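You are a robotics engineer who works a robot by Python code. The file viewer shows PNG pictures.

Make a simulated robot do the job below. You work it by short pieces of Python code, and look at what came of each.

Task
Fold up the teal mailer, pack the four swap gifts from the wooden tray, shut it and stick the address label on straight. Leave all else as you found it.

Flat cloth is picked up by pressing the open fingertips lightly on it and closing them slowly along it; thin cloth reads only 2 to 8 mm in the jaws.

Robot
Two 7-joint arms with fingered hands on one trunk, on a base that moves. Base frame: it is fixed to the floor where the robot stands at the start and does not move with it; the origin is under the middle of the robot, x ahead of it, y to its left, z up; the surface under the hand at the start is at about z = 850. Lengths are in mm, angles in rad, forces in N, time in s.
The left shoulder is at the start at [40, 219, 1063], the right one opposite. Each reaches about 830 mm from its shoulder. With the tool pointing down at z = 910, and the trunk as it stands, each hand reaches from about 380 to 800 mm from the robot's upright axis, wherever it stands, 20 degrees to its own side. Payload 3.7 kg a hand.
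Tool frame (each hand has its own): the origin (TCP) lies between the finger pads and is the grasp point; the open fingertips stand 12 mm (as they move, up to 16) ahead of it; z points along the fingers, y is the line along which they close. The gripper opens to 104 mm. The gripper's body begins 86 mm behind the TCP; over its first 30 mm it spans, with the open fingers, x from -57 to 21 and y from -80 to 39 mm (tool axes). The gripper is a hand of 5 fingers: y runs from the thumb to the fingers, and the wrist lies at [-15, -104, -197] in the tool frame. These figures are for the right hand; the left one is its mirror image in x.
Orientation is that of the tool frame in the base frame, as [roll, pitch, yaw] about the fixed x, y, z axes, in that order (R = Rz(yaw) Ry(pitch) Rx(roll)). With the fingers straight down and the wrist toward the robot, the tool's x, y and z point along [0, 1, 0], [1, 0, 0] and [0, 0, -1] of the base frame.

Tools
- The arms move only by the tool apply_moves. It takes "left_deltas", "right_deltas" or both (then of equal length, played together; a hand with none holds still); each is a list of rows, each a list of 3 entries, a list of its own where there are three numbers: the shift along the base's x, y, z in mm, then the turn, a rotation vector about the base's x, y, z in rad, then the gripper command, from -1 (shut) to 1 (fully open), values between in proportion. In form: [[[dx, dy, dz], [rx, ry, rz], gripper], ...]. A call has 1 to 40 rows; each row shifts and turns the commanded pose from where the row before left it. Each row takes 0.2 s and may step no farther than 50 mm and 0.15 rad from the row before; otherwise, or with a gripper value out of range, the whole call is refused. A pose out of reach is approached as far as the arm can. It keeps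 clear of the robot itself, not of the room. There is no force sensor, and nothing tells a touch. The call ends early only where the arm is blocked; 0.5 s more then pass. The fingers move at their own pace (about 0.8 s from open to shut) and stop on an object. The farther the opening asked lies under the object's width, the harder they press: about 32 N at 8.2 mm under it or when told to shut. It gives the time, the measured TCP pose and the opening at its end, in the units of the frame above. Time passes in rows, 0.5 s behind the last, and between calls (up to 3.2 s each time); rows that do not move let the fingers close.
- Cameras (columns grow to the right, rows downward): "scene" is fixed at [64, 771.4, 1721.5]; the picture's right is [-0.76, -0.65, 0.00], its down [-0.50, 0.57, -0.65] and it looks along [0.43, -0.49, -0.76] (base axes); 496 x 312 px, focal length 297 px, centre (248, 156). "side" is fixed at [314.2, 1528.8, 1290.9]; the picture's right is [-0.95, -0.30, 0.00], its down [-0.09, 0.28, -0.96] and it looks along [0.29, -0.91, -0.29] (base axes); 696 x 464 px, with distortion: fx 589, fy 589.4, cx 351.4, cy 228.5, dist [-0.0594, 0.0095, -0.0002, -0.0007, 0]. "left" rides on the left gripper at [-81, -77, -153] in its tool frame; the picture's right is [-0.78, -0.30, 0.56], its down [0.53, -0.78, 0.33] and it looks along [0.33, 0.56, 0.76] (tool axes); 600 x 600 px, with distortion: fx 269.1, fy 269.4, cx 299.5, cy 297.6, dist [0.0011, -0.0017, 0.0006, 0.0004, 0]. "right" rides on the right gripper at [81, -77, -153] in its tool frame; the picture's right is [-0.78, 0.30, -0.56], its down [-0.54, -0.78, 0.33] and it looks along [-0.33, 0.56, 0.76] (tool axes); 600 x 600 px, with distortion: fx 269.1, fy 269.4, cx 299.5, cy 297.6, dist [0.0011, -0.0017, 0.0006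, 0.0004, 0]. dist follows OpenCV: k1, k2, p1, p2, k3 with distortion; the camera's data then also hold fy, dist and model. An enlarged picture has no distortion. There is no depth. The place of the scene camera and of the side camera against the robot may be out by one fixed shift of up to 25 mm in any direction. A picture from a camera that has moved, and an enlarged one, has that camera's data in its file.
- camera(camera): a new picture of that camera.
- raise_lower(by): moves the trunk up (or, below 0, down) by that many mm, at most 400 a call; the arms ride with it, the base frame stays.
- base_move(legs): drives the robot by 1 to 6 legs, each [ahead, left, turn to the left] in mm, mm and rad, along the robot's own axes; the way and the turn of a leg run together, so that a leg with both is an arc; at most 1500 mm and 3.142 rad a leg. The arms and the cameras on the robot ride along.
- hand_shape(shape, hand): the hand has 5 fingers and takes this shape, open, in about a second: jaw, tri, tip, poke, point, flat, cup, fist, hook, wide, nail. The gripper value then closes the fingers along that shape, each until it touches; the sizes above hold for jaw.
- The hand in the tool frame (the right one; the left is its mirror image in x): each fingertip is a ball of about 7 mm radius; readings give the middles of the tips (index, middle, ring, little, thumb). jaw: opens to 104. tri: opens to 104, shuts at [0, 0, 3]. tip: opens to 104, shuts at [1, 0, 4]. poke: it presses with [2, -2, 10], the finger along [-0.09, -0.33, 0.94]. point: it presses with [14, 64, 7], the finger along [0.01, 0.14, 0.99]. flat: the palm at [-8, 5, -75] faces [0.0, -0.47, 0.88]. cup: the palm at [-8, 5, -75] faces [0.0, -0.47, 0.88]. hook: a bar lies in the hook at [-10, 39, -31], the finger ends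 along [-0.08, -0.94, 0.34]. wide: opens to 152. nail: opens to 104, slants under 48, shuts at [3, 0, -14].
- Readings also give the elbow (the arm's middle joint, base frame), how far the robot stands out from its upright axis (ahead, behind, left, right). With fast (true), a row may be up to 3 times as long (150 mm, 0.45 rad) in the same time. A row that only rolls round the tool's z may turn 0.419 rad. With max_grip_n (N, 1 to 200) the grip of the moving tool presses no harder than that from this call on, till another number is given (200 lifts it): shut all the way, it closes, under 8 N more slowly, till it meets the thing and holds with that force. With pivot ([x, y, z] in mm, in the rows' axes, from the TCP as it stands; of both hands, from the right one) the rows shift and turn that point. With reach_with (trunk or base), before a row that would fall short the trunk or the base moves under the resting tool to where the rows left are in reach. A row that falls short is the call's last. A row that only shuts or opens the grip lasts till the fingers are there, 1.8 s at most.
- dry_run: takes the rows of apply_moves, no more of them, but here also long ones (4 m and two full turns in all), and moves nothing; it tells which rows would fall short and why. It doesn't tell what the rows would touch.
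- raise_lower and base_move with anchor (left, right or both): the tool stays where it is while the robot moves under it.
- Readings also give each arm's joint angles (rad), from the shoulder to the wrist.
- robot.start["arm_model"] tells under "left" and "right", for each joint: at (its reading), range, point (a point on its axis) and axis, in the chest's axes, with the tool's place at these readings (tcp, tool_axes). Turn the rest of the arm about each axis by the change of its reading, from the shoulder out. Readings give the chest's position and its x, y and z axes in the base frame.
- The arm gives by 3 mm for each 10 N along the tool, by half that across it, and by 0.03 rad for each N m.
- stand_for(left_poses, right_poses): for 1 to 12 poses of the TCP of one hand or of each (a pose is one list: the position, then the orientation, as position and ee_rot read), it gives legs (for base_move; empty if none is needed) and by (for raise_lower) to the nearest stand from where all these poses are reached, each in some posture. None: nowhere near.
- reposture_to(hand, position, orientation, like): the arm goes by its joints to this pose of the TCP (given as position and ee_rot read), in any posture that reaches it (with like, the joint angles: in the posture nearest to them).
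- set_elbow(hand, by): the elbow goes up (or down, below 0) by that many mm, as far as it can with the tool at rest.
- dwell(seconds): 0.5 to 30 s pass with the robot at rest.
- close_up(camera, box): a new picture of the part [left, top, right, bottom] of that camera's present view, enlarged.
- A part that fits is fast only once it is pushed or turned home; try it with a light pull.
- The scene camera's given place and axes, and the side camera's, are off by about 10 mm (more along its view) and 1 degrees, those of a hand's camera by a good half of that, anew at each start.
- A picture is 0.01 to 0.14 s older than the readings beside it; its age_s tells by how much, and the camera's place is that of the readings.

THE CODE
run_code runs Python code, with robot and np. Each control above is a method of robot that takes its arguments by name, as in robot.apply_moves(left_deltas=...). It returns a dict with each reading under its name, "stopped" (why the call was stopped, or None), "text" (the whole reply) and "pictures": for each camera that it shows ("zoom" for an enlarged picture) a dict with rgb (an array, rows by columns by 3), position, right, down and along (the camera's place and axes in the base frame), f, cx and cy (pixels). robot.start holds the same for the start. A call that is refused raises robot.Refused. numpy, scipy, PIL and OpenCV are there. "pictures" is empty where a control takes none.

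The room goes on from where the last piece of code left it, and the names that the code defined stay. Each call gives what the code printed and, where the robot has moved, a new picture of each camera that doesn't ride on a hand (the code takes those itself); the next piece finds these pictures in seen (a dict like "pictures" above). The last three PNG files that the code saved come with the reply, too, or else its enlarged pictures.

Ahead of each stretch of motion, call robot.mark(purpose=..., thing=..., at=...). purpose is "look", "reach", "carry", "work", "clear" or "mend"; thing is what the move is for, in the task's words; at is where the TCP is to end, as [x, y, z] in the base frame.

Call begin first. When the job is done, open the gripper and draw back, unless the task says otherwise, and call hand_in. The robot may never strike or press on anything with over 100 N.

Request:
begin()

```text
The code runs in /workdir/runs/start0.
time_s: 0.0
left_position: [381.6, 306.5, 1119.2]
left_ee_rot: [-3.14, 0.002, 1.571]
left_gripper_width: 104.1
left_shape: jaw
left_fingertips: [[-6.2, 57.9, 3.0], [11.0, 59.2, 4.2], [27.5, 59.4, 0.1], [42.7, 57.0, -19.1], [-0.8, -58.6, 1.7]]
left_joint angles: [1.709, 1.103, -0.723, 2.005, 1.522, -2.011, 0.796]
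left_elbow: [191.3, 495.6, 1100.0]
right_position: [416.1, -89.5, 1101.2]
right_ee_rot: [-3.14, 0.0, 1.569]
right_gripper_width: 103.5
right_shape: jaw
right_fingertips: [[6.1, 57.8, 2.8], [-10.5, 58.3, 4.6], [-27.7, 59.1, 0.3], [-43.3, 57.0, -18.9], [0.1, -58.6, 1.9]]
right_joint angles: [2.311, 0.611, -1.599, 1.943, 1.653, -1.567, 1.332]
right_elbow: [241.6, -385.9, 1246.0]
trunk travel left (down, up): [-300.0, 171.0]
robot x, y, heading: [-2.3, -1.3, -0.002]
stands out: [493.0, 399.0, 575.0, 445.0]
chest position: [1.5, 0.6, 1061.9]
chest axes: [[1.0, 0.0, -0.001], [0.0, 1.0, -0.0009], [0.001, 0.0009, 1.0]]
at 0 s; pictures: scene, side
```

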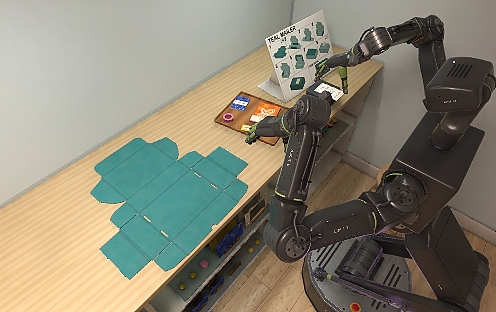

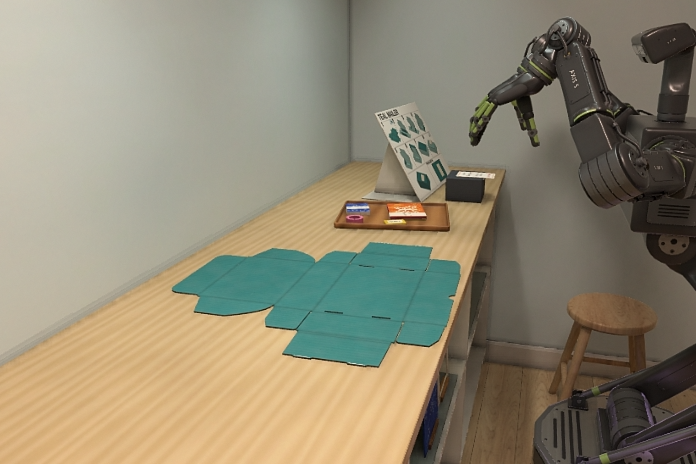

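```python
import numpy as np, cv2, os
from PIL import Image
print(robot.start.keys())
print(robot.start['arm_model'])
for k,v in robot.start['pictures'].items():
    print(k,{a:b for a,b in v.items() if a!='rgb'})
def save(p,name,scale=1):
    im=Image.fromarray(p['rgb'])
    if scale!=1: im=im.resize((int(im.width*scale),int(im.height*scale)),Image.LANCZOS)
    im.save(name)
r=robot.close_up(camera='scene',box=[255,5,345,105]); p=r['pictures']['zoom']; print(p['rgb'].shape,{a:b for a,b in p.items() if a!='rgb'}); save(p,'a.png')
r=robot.close_up(camera='scene',box=[80,125,260,290]); p=r['pictures']['zoom']; save(p,'b.png')
r=robot.close_up(camera='scene',box=[205,70,355,150]); p=r['pictures']['zoom']; save(p,'c.png')
```

```text
dict_keys(['stopped', 'text', 'time_s', 'left_position', 'left_ee_rot', 'left_gripper_width', 'left_shape', 'left_fingertips', 'left_joint angles', 'left_elbow', 'right_position', 'right_ee_rot', 'right_gripper_width', 'right_shape', 'right_fingertips', 'right_joint angles', 'right_elbow', 'trunk travel left (down, up)', 'robot x, y, heading', 'stands out', 'chest position', 'chest axes', 'pictures', 'arm_model'])
{'left': {'at': [1.70798, 1.10322, -0.72344, 2.00503, 1.5214, -2.0101, 0.79552], 'range': [[-1.15192, 2.96706], [-0.40143, 2.56563], [-2.56563, 2.56563], [0.03491, 2.51327], [-2.86234, 2.86234], [-2.00713, 2.00713], [-3.00197, 3.00197]], 'point': [[38.9, 149.6, 0.8], [38.9, 218.2, 0.8], [81.4, 303.1, 6.8], [190.2, 495.3, 37.3], [225.7, 448.4, 112.9], [275.3, 319.6, 256.3], [308.5, 319.6, 212.5]], 'axis': [[0.0, -1.0, -0.0009], [-0.1378, -0.0009, 0.9905], [-0.4464, -0.8926, -0.063], [0.7539, -0.3373, -0.5637], [-0.2494, 0.6469, -0.7206], [-0.5698, -0.6997, -0.431], [-0.6027, -0.0008, 0.798]], 'slides': [False, False, False, False, False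, False, False], 'tcp': [380.0, 304.7, 59.2], 'tool_axes': [[-0.0002, 1.0, 0.0008], [1.0, 0.0002, 0.0011], [0.0011, 0.0008, -1.0]]}, 'right': {'at': [2.31134, 0.61121, -1.59855, 1.94325, 1.65283, -1.56748, 1.33081], 'range': [[-1.15192, 2.96706], [-0.40143, 2.56563], [-2.56563, 2.56563], [0.03491, 2.51327], [-2.86234, 2.86234], [-2.00713, 2.00713], [-3.00197, 3.00197]], 'point': [[38.9, -151.6, 0.5], [38.9, -220.1, 0.4], [96.4, -274.8, 53.0], [239.3, -386.0, 183.1], [271.8, -299.7, 209.3], [309.9, -106.3, 237.5], [343.1, -106.3, 193.6]], 'axis': [[0.0, -1.0, -0.0009], [0.6754, 0.0007, -0.7375], [0.6039, -0.5744, 0.5526], [-0.6634, 0.022, 0.7479], [0.1917, 0.9712, 0.1415], [0.7752, -0.2383, 0.5851], [0.6026, 0.0008, -0.798]], 'slides': [False, False, False, False, False, False, False], 'tcp': [414.6, -91.1, 40.3], 'tool_axes': [[0.0, 1.0, 0.001], [1.0, 0.0, 0.001], [0.001, 0.001, -1.0]]}}
scene {'position': array([  64. ,  771.4, 1721.5]), 'right': array([-0.7561, -0.6545,  0.    ]), 'down': array([-0.4957,  0.5727, -0.6529]), 'along': array([ 0.4273, -0.4937, -0.7574]), 'f': 297.0, 'cx': 248.0, 'cy': 156.0, 'age_s': 0.093}
right {'position': array([ 339.9,   -8. , 1254.1]), 'right': array([ 0.2945, -0.7765,  0.5571]), 'down': array([-0.7778, -0.5335, -0.3323]), 'along': array([ 0.5552, -0.3355, -0.7611]), 'f': 269.1, 'cx': 299.5, 'cy': 297.6, 'fy': 269.4, 'dist': array([ 0.0011, -0.0017,  0.0006,  0.0004,  0.    ]), 'model': 'radial', 'age_s': 0.035}
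left {'position': array([ 305.1,  225.3, 1273.5]), 'right': array([-0.2964, -0.777 , -0.5552]), 'down': array([-0.7778,  0.5337, -0.3317]), 'along': array([ 0.5541,  0.3336, -0.7627]), 'f': 269.1, 'cx': 299.5, 'cy': 297.6, 'fy': 269.4, 'dist': array([ 0.0011, -0.0017,  0.0006,  0.0004,  0.    ]), 'model': 'radial', 'age_s': 0.025}
side {'position': array([ 314.2, 1528.8, 1290.9]), 'right': array([-0.9526, -0.3042,  0.    ]), 'down': array([-0.0878,  0.275 , -0.9574]), 'along': array([ 0.2912, -0.912 , -0.2887]), 'f': 589.0, 'cx': 351.4, 'cy': 228.5, 'fy': 589.4, 'dist': array([-0.0594,  0.0095, -0.0002, -0.0007,  0.    ]), 'model': 'radial', 'age_s': 0.082}
(312, 496, 3) {'position': array([  64. ,  771.4, 1721.5]), 'right': array([-0.7561, -0.6545,  0.    ]), 'down': array([-0.4957,  0.5727, -0.6529]), 'along': array([ 0.4273, -0.4937, -0.7574]), 'f': 926.7, 'cx': 85.8, 'cy': 471.1, 'age_s': 0.093}
at 0 s; pictures: a.png, b.png, c.png
```

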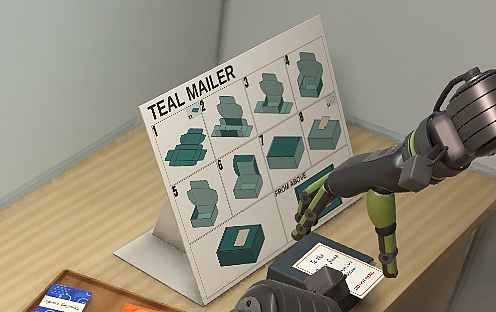

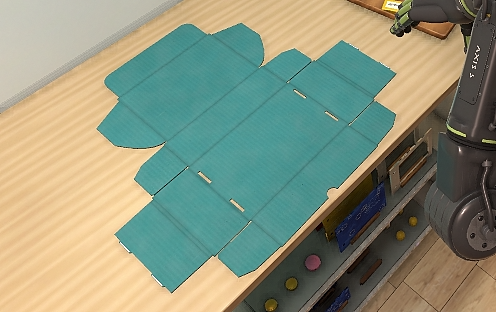

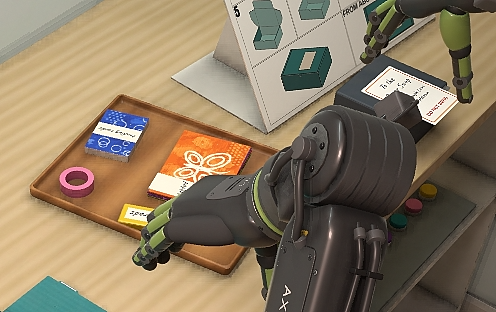

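```python
L=robot.camera(camera='left')['pictures']['left']; R=robot.camera(camera='right')['pictures']['right']
save(L,'a.png',1.5); save(R,'b.png',1.5)
r=robot.close_up(camera='side',box=[160,220,480,380]); p=r['pictures']['zoom']; save(p,'c.png',1.5)
```

```text
at 0 s; pictures: a.png, b.png, c.png
```

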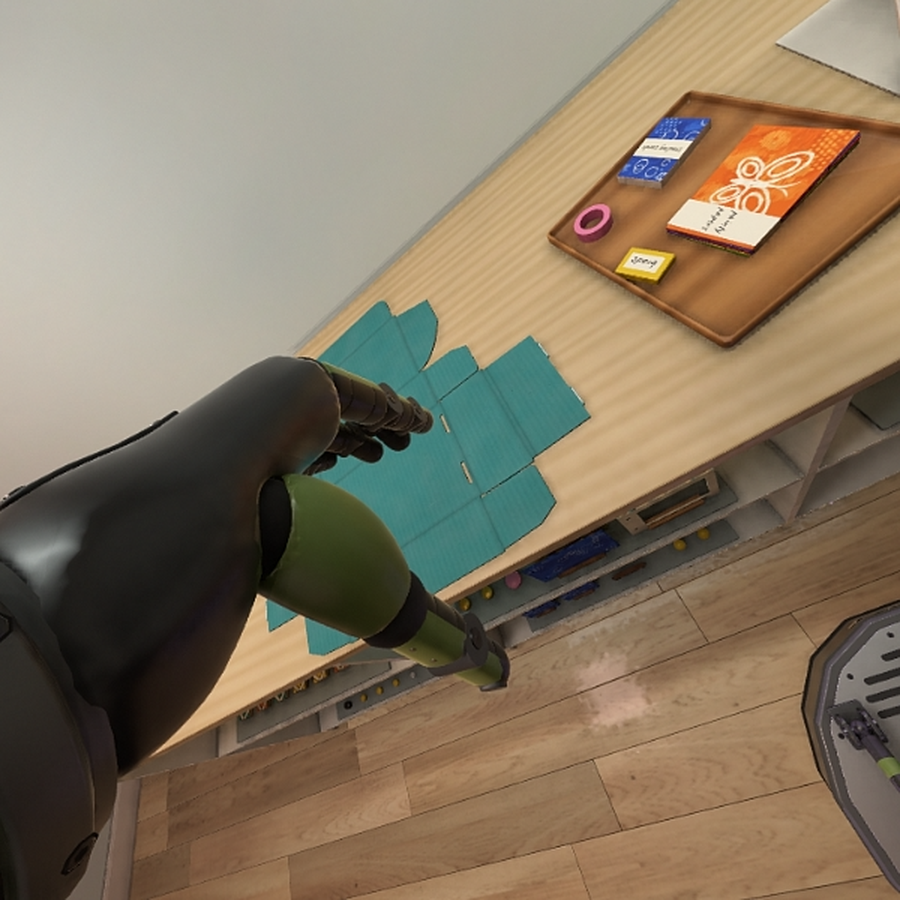

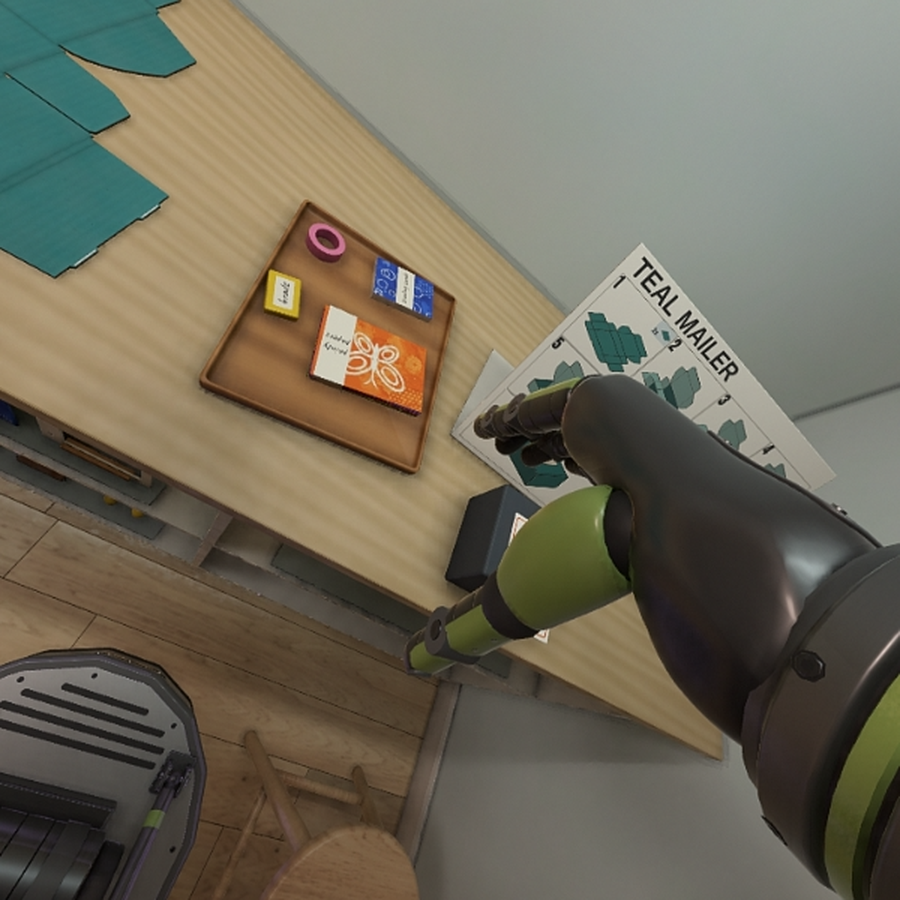

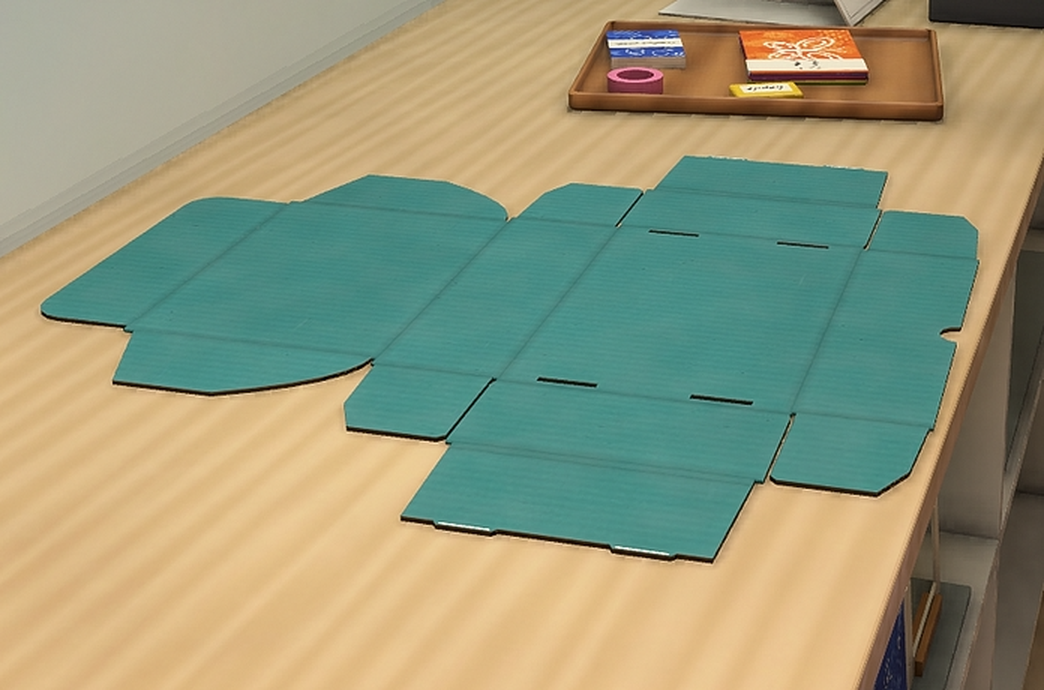

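```python
r=robot.close_up(camera='scene',box=[262,18,340,67]); p=r['pictures']['zoom']; save(p,'a.png',2.4)
r=robot.close_up(camera='scene',box=[268,55,346,104]); p=r['pictures']['zoom']; save(p,'b.png',2.4)
r=robot.close_up(camera='side',box=[350,95,515,205]); p=r['pictures']['zoom']; save(p,'c.png',1.8)
```

```text
at 0 s; pictures: a.png, b.png, c.png
```

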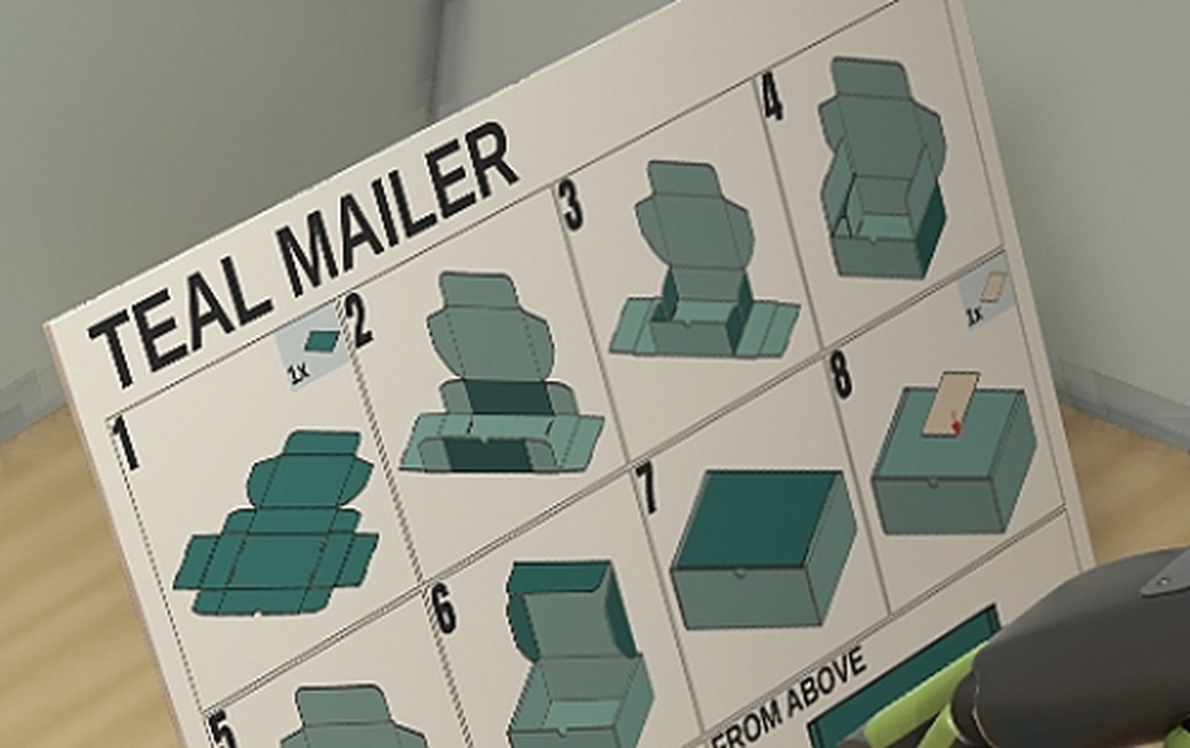

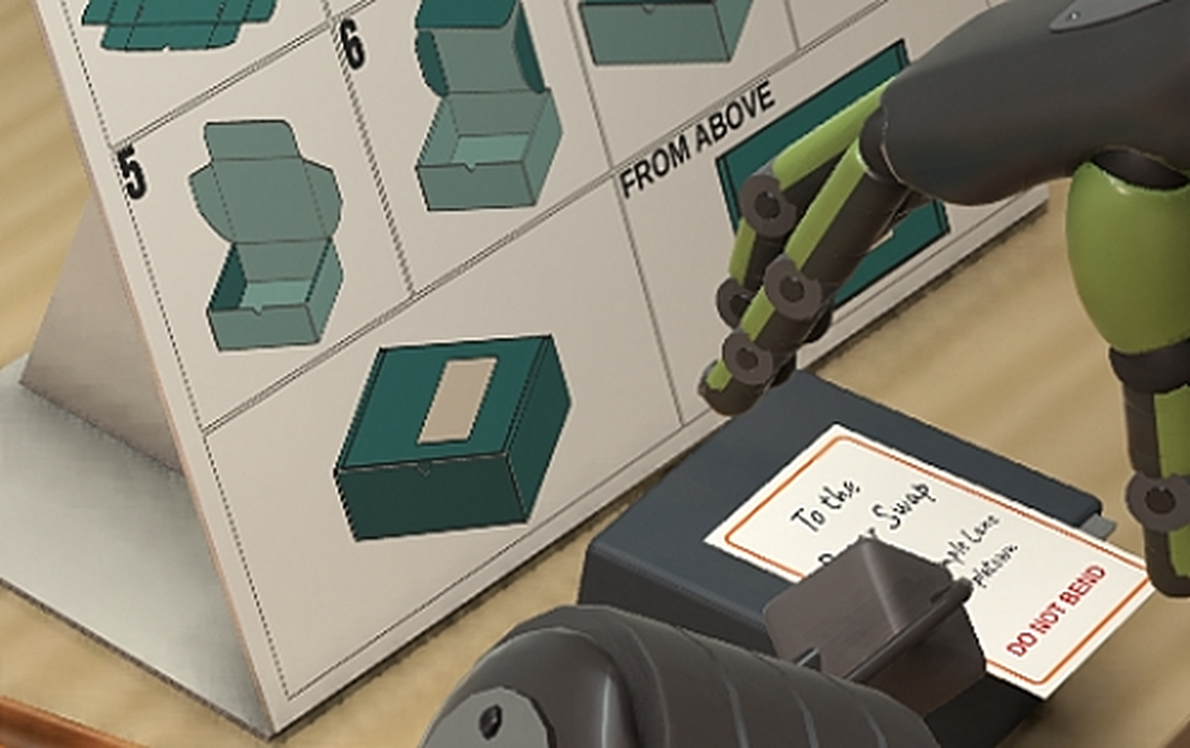

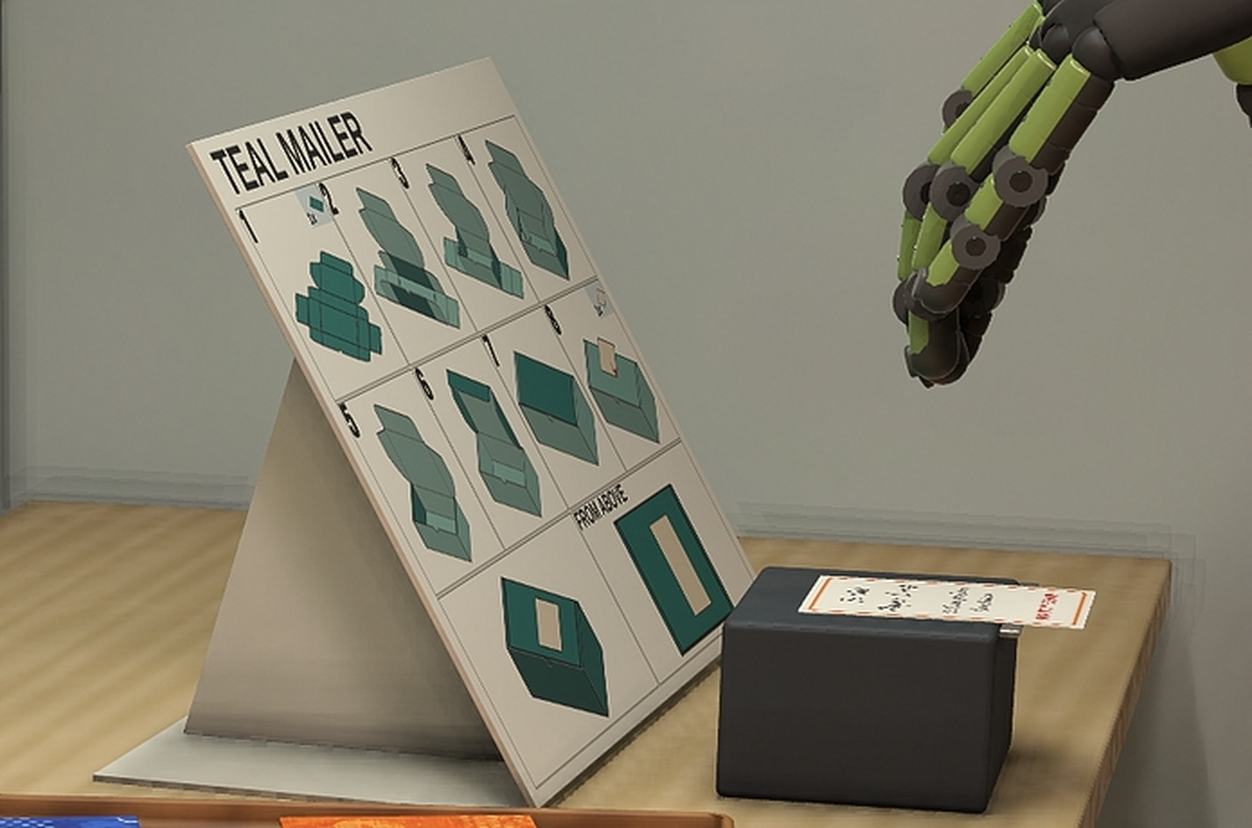

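```python
from scipy.spatial.transform import Rotation as Rot
def ray(p,u,v):
    fy=p.get('fy',p['f'])
    if 'dist' in p and p['dist'] is not None:
        K=np.array([[p['f'],0,p['cx']],[0,fy,p['cy']],[0,0,1.]])
        x,y=cv2.undistortPoints(np.array([[[u,v]]],float),K,np.array(p['dist'],float))[0,0]
    else:
        x,y=(u-p['cx'])/p['f'],(v-p['cy'])/fy
    d=x*np.array(p['right'])+y*np.array(p['down'])+np.array(p['along'])
    return np.array(p['position'],float),d/np.linalg.norm(d)
def onz(p,u,v,z):
    o,d=ray(p,u,v); return o+d*(z-o[2])/d[2]
def proj(p,P):
    P=np.atleast_2d(np.array(P,float))-p['position']
    c=np.stack([P@p['right'],P@p['down'],P@p['along']],1)
    x=c[:,0]/c[:,2]; y=c[:,1]/c[:,2]
    if 'dist' in p and p['dist'] is not None:
        k1,k2,p1,p2,k3=p['dist']; r2=x*x+y*y; s=1+k1*r2+k2*r2**2+k3*r2**3
        x,y=x*s+2*p1*x*y+p2*(r2+2*x*x), y*s+p1*(r2+2*y*y)+2*p2*x*y
    return np.stack([p['cx']+p['f']*x,p['cy']+p.get('fy',p['f'])*y],1)
def ortho(p,x0,x1,y0,y1,z,s=2,grid=50):
    # picture: up=+x, left=+y
    xs=np.arange(x1,x0,-1/s); ys=np.arange(y1,y0,-1/s)
    X,Y=np.meshgrid(xs,ys,indexing='ij')
    uv=proj(p,np.stack([X.ravel(),Y.ravel(),np.full(X.size,z)],1)).astype(np.float32)
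    im=cv2.remap(p['rgb'],uv[:,0].reshape(X.shape),uv[:,1].reshape(X.shape),cv2.INTER_CUBIC)
    if grid:
        for x in range(int(np.ceil(x0/grid)*grid),int(x1),grid):
            r=int(round((x1-x)*s)); cv2.line(im,(0,r),(12,r),(255,0,0),1); cv2.putText(im,str(x),(14,r+4),0,0.4,(255,0,0),1)
            for y in range(int(np.ceil(y0/grid)*grid),int(y1),grid):
                c=int(round((y1-y)*s)); cv2.drawMarker(im,(c,r),(255,0,0),cv2.MARKER_CROSS,6,1)
        for y in range(int(np.ceil(y0/grid)*grid),int(y1),grid):
            c=int(round((y1-y)*s)); cv2.putText(im,str(y),(c-12,12),0,0.4,(255,0,0),1)
    return im
def zoom(cam,box):
    return robot.close_up(camera=cam,box=[int(b) for b in box])['pictures']['zoom']
def sv(im,name): Image.fromarray(im).save(name)
Zs=zoom('scene',[70,128,330,292]); Zd=zoom('side',[160,200,480,413])
sv(ortho(Zs,350,1000,150,850,850,1.6),'a.png'); sv(ortho(Zd,350,1000,150,850,850,1.6),'b.png'); sv(ortho(L,350,1000,150,850,850,1.6),'c.png')
```

```text
at 0 s; pictures: a.png, b.png, c.png
```

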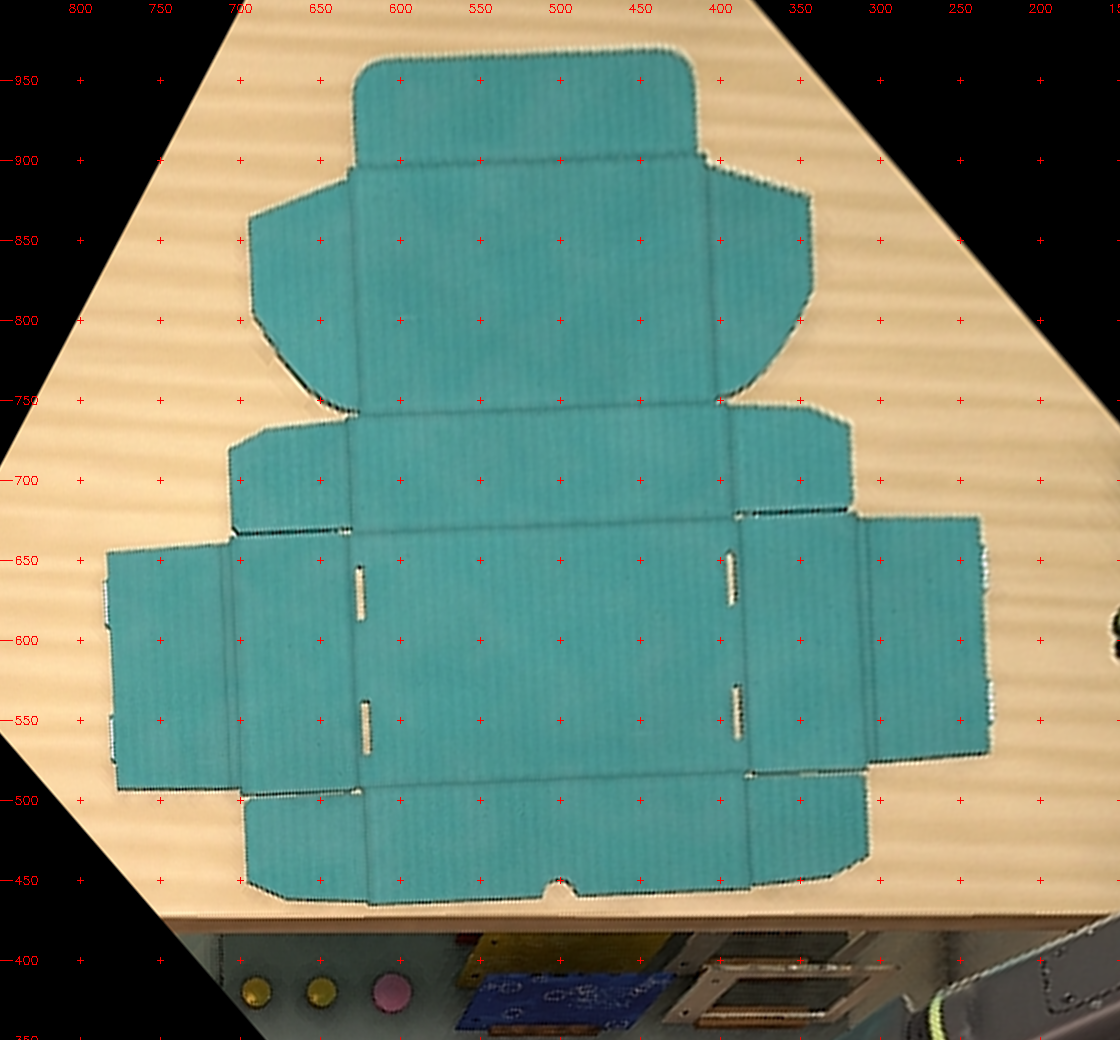

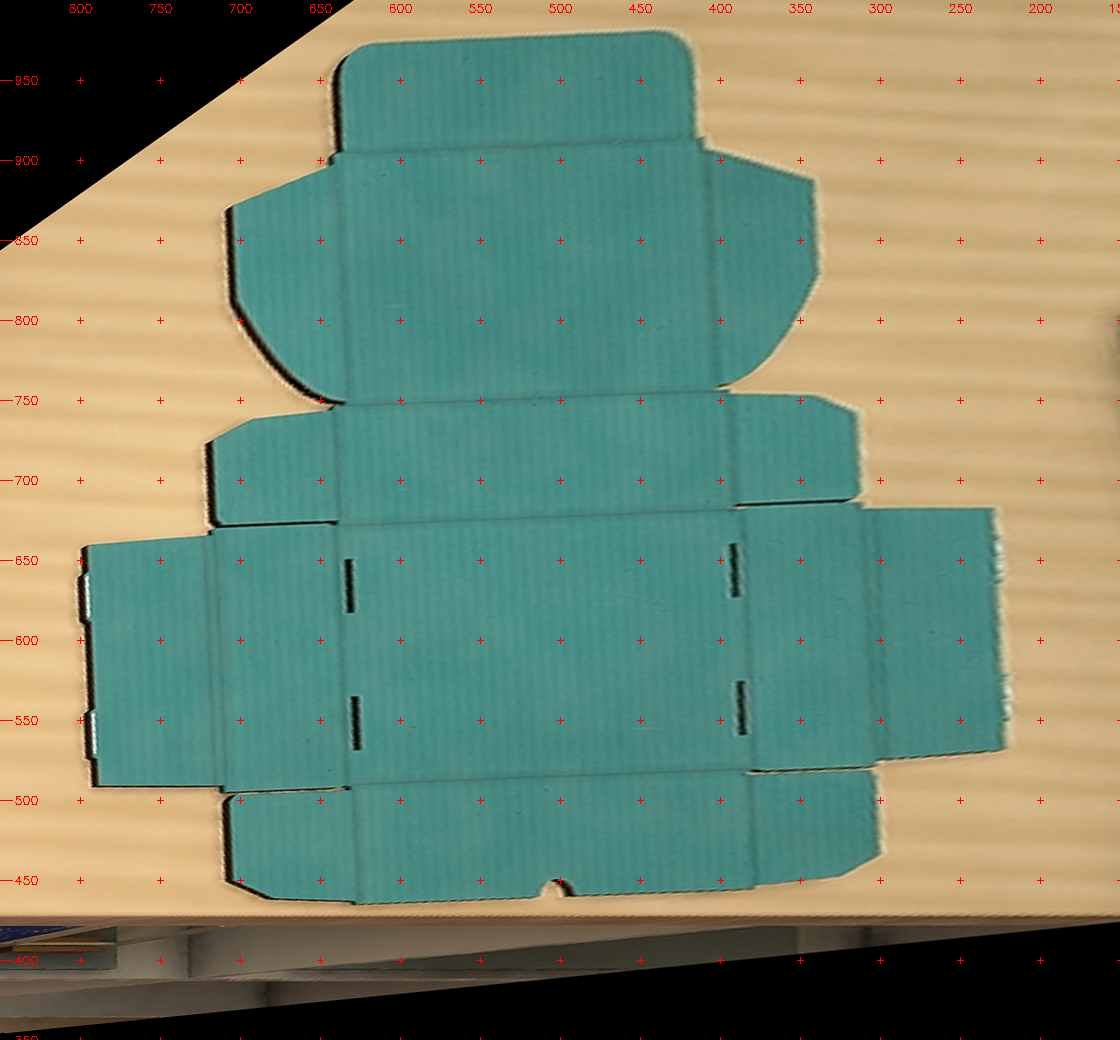

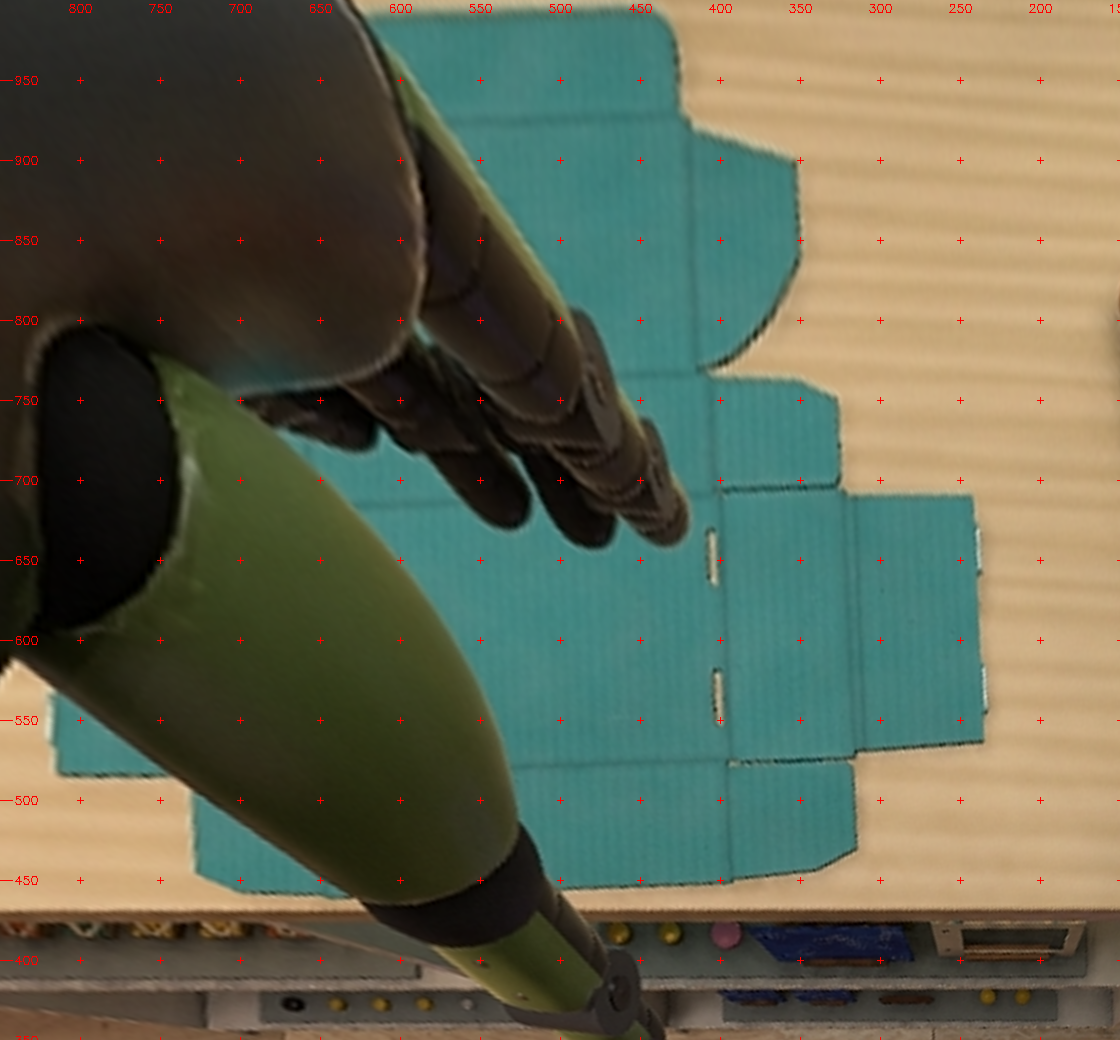

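```python
save(zoom('side',[275,300,395,380]),'a.png',1.6)
save(zoom('side',[165,245,285,325]),'b.png',1.6)
save(zoom('side',[365,275,485,355]),'c.png',1.6)
```

```text
at 0 s; pictures: a.png, b.png, c.png
```

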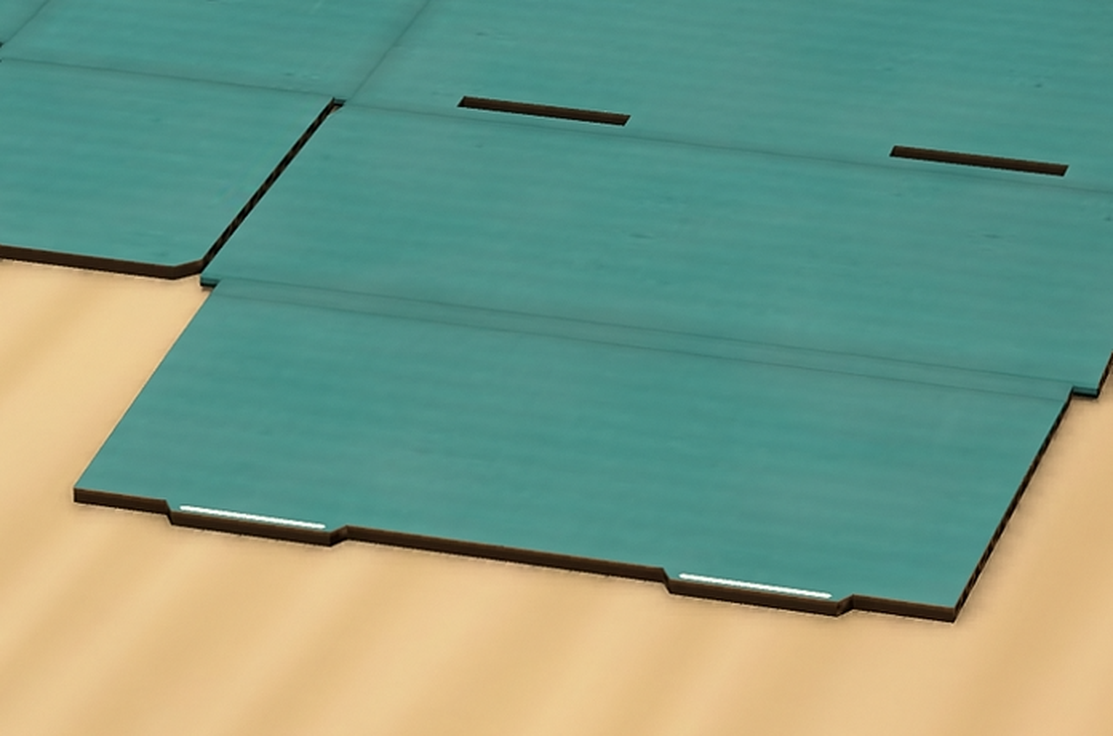

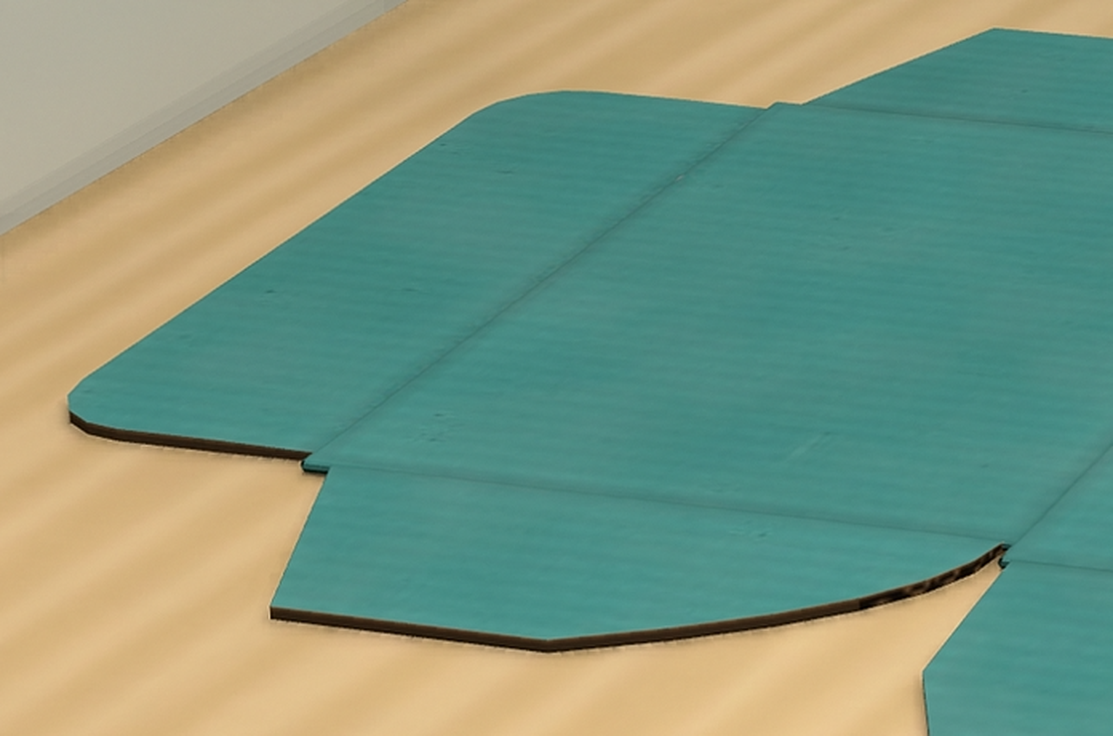

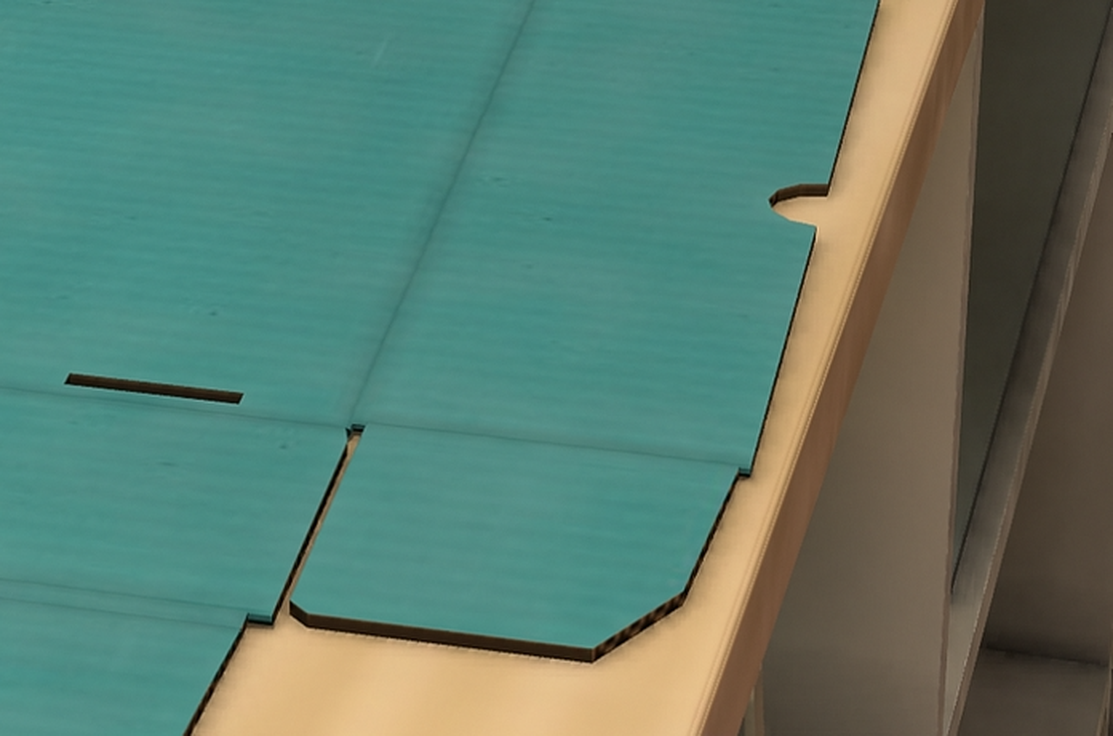

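```python
SZ={'scene':(496,312),'side':(696,464),'left':(600,600),'right':(600,600)}
def tiles(cam,box,mag):
    W,H=SZ[cam]; w,h=W/mag,H/mag; out=[]
    nx=max(1,int(np.ceil((box[2]-box[0])/(w*0.9)))); ny=max(1,int(np.ceil((box[3]-box[1])/(h*0.9))))
    for cx in (np.linspace(box[0]+w/2,box[2]-w/2,nx) if nx>1 else [(box[0]+box[2])/2]):
        for cy in (np.linspace(box[1]+h/2,box[3]-h/2,ny) if ny>1 else [(box[1]+box[3])/2]):
            out.append(zoom(cam,[max(0,cx-w/2),max(0,cy-h/2),min(W,cx+w/2),min(H,cy+h/2)]))
    return out
def mosaic(ts,x0,x1,y0,y1,z,s=2):
    xs=np.arange(x1,x0,-1/s); ys=np.arange(y1,y0,-1/s)
    X,Y=np.meshgrid(xs,ys,indexing='ij'); P=np.stack([X.ravel(),Y.ravel(),np.full(X.size,z)],1)
    out=np.zeros(X.shape+(3,),np.uint8); best=np.zeros(X.shape)
    for p in ts:
        uv=proj(p,P).astype(np.float32); u=uv[:,0].reshape(X.shape); v=uv[:,1].reshape(X.shape)
        H,W=p['rgb'].shape[:2]; m=np.minimum(np.minimum(u,W-1-u),np.minimum(v,H-1-v))
        im=cv2.remap(p['rgb'],u,v,cv2.INTER_CUBIC); k=m>best; out[k]=im[k]; best[k]=m[k]
    return out
import time; t=time.time()
T0={'scene':tiles('scene',[85,70,350,290],5),'side':tiles('side',[165,165,505,375],5),'left':tiles('left',[160,20,600,450],4),'right':tiles('right',[0,0,380,440],4)}
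print({k:len(v) for k,v in T0.items()},time.time()-t)
M0={k:mosaic(v,400,1000,-350,850,853,2) for k,v in T0.items()}
sv(cv2.resize(M0['scene'],None,fx=.7,fy=.7,interpolation=cv2.INTER_AREA),'a.png'); sv(cv2.resize(M0['left'],None,fx=.7,fy=.7,interpolation=cv2.INTER_AREA),'b.png'); sv(cv2.resize(M0['right'],None,fx=.7,fy=.7,interpolation=cv2.INTER_AREA),'c.png')
```

```text
{'scene': 12, 'side': 9, 'left': 16, 'right': 12} 46.812888860702515
at 0 s; pictures: a.png, b.png, c.png
```

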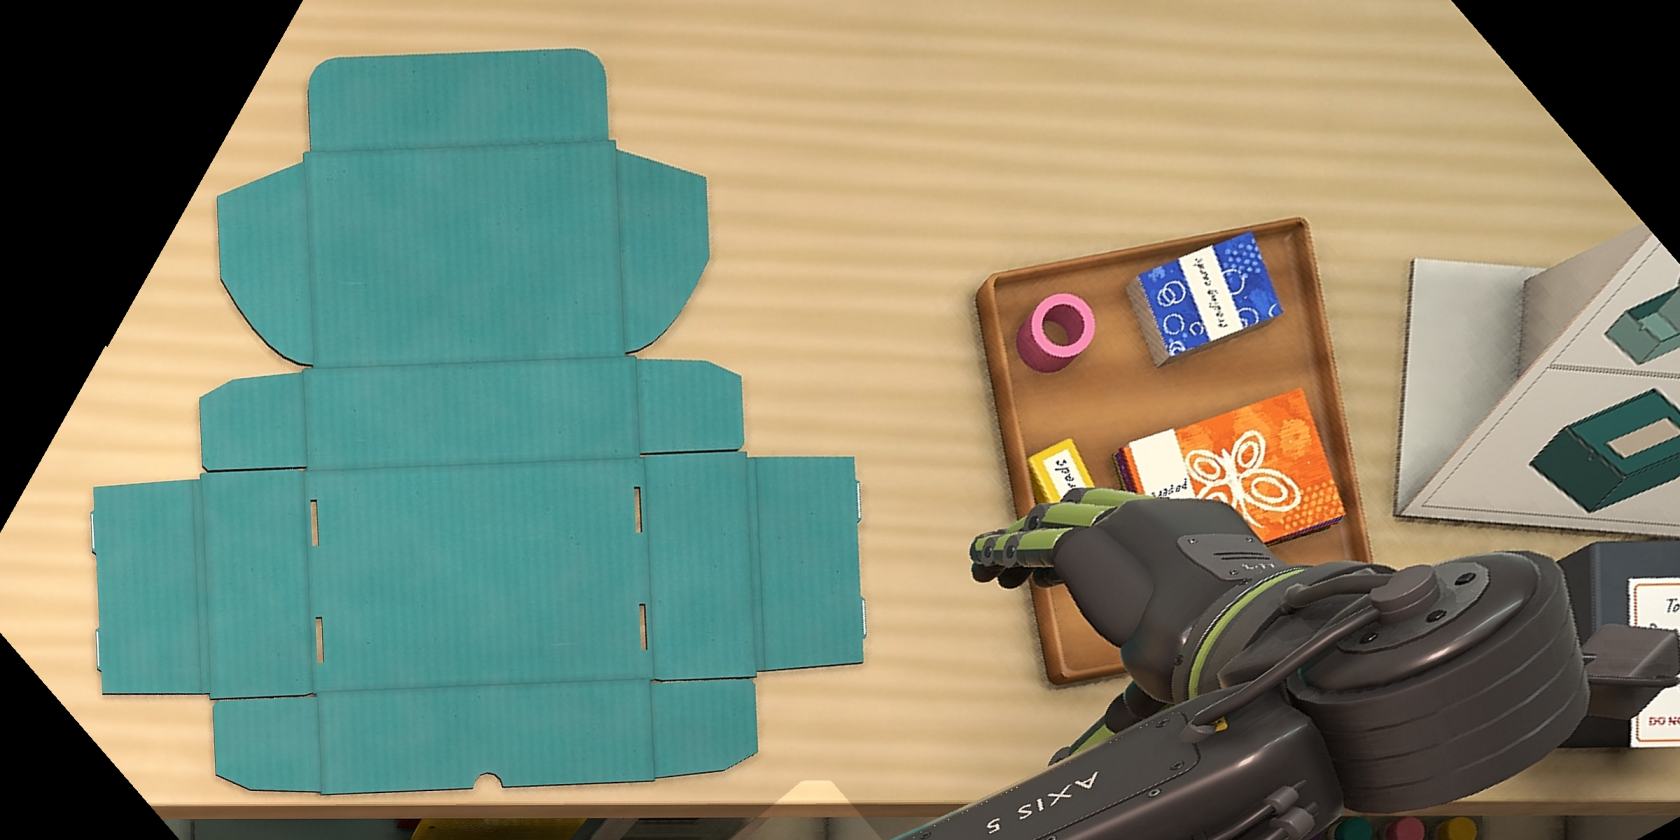

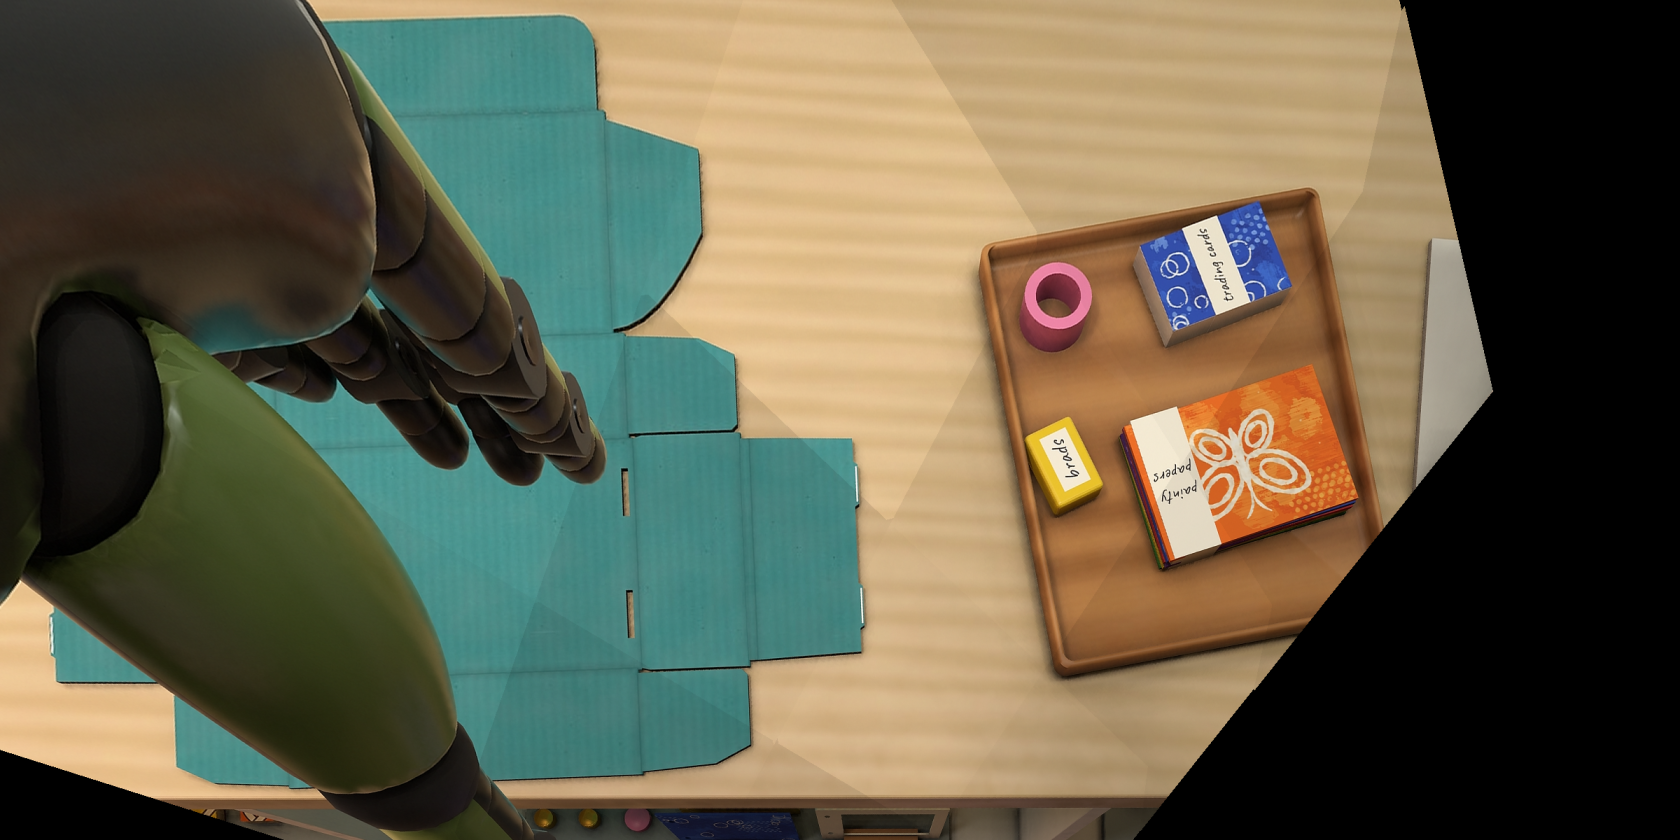

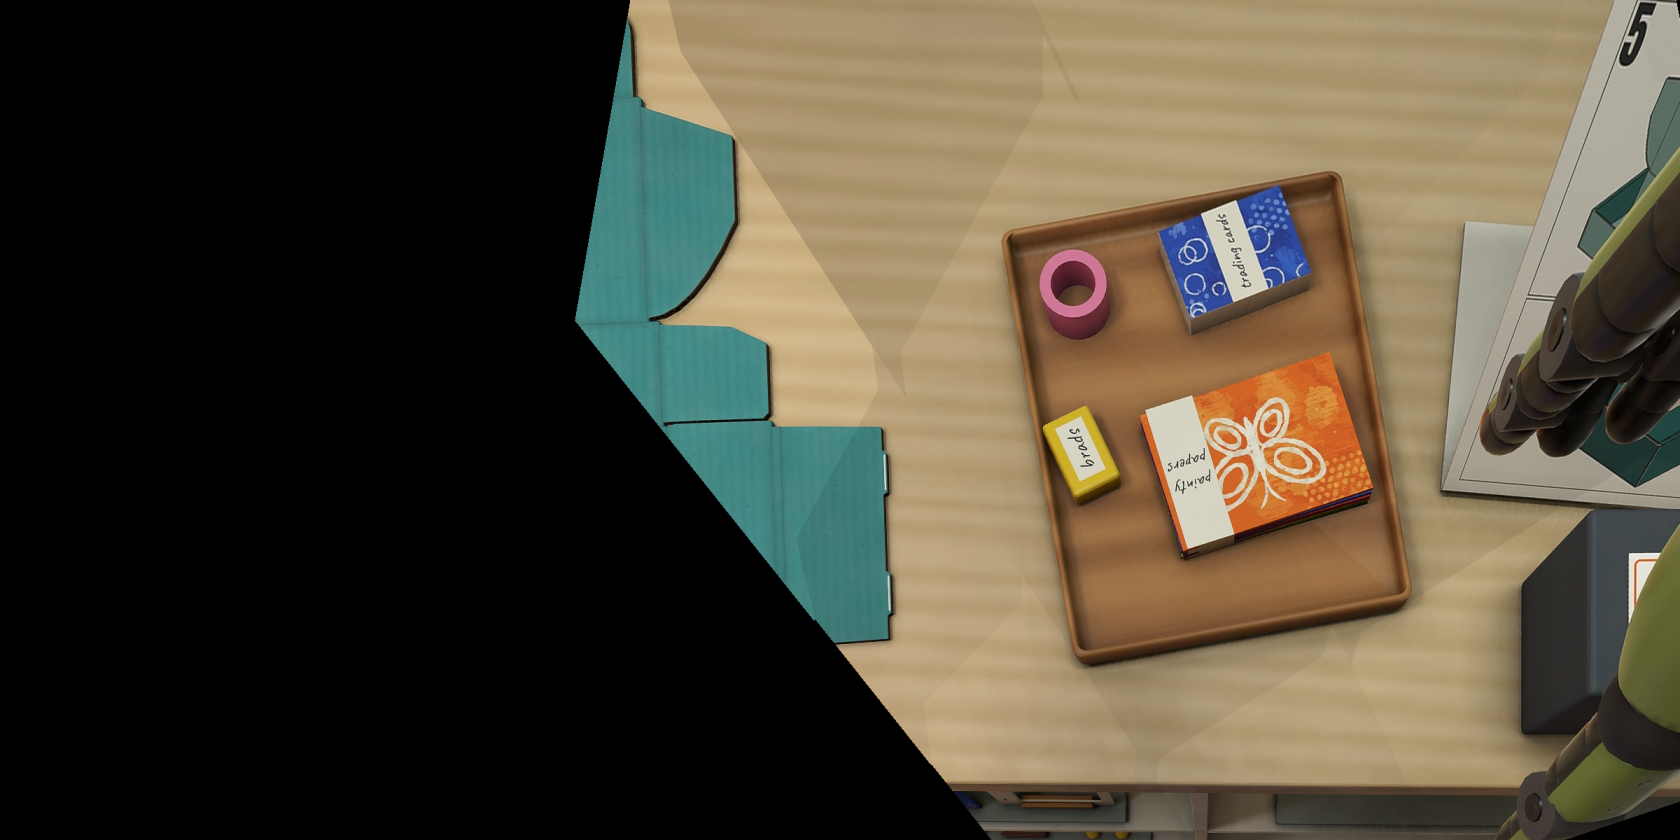

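```python
sv(cv2.resize(M0['side'],None,fx=.7,fy=.7,interpolation=cv2.INTER_AREA),'a.png')
S=robot.start
def Rm(rpy): return Rot.from_euler('xyz',rpy).as_matrix()
def tips(S,h):
    return np.array(S[h+'_position'])+np.array(S[h+'_fingertips'])@Rm(S[h+'_ee_rot']).T
def marks(p,P,scale=1.5,r=7,col=(255,0,0)):
    im=cv2.resize(p['rgb'],None,fx=scale,fy=scale,interpolation=cv2.INTER_CUBIC)
    for q,uv in zip(np.atleast_2d(P),proj(p,P)):
        d=(q-p['position'])@p['along']; c=((uv+.5)*scale-.5)
        cv2.circle(im,(int(round(c[0])),int(round(c[1]))),max(1,int(r*p['f']/d*scale)),col,1)
    return im
PT=np.vstack([tips(S,'left'),tips(S,'right')]); print(PT.round(1))
Zf_side=zoom('side',[445,75,565,155]); sv(marks(Zf_side,PT,2),'b.png')
Zf_sc=zoom('scene',[232,52,382,146]); sv(marks(Zf_sc,PT,3),'c.png')
```

```text
[[ 439.5  300.3 1116.1]
 [ 440.8  317.5 1114.9]
 [ 441.   334.  1119. ]
 [ 438.6  349.2 1138.1]
 [ 323.   305.7 1117.6]
 [ 473.9  -83.5 1098.3]
 [ 474.4 -100.1 1096.5]
 [ 475.1 -117.3 1100.8]
 [ 473.1 -132.9 1120. ]
 [ 357.5  -89.3 1099.4]]
at 0 s; pictures: a.png, b.png, c.png
```

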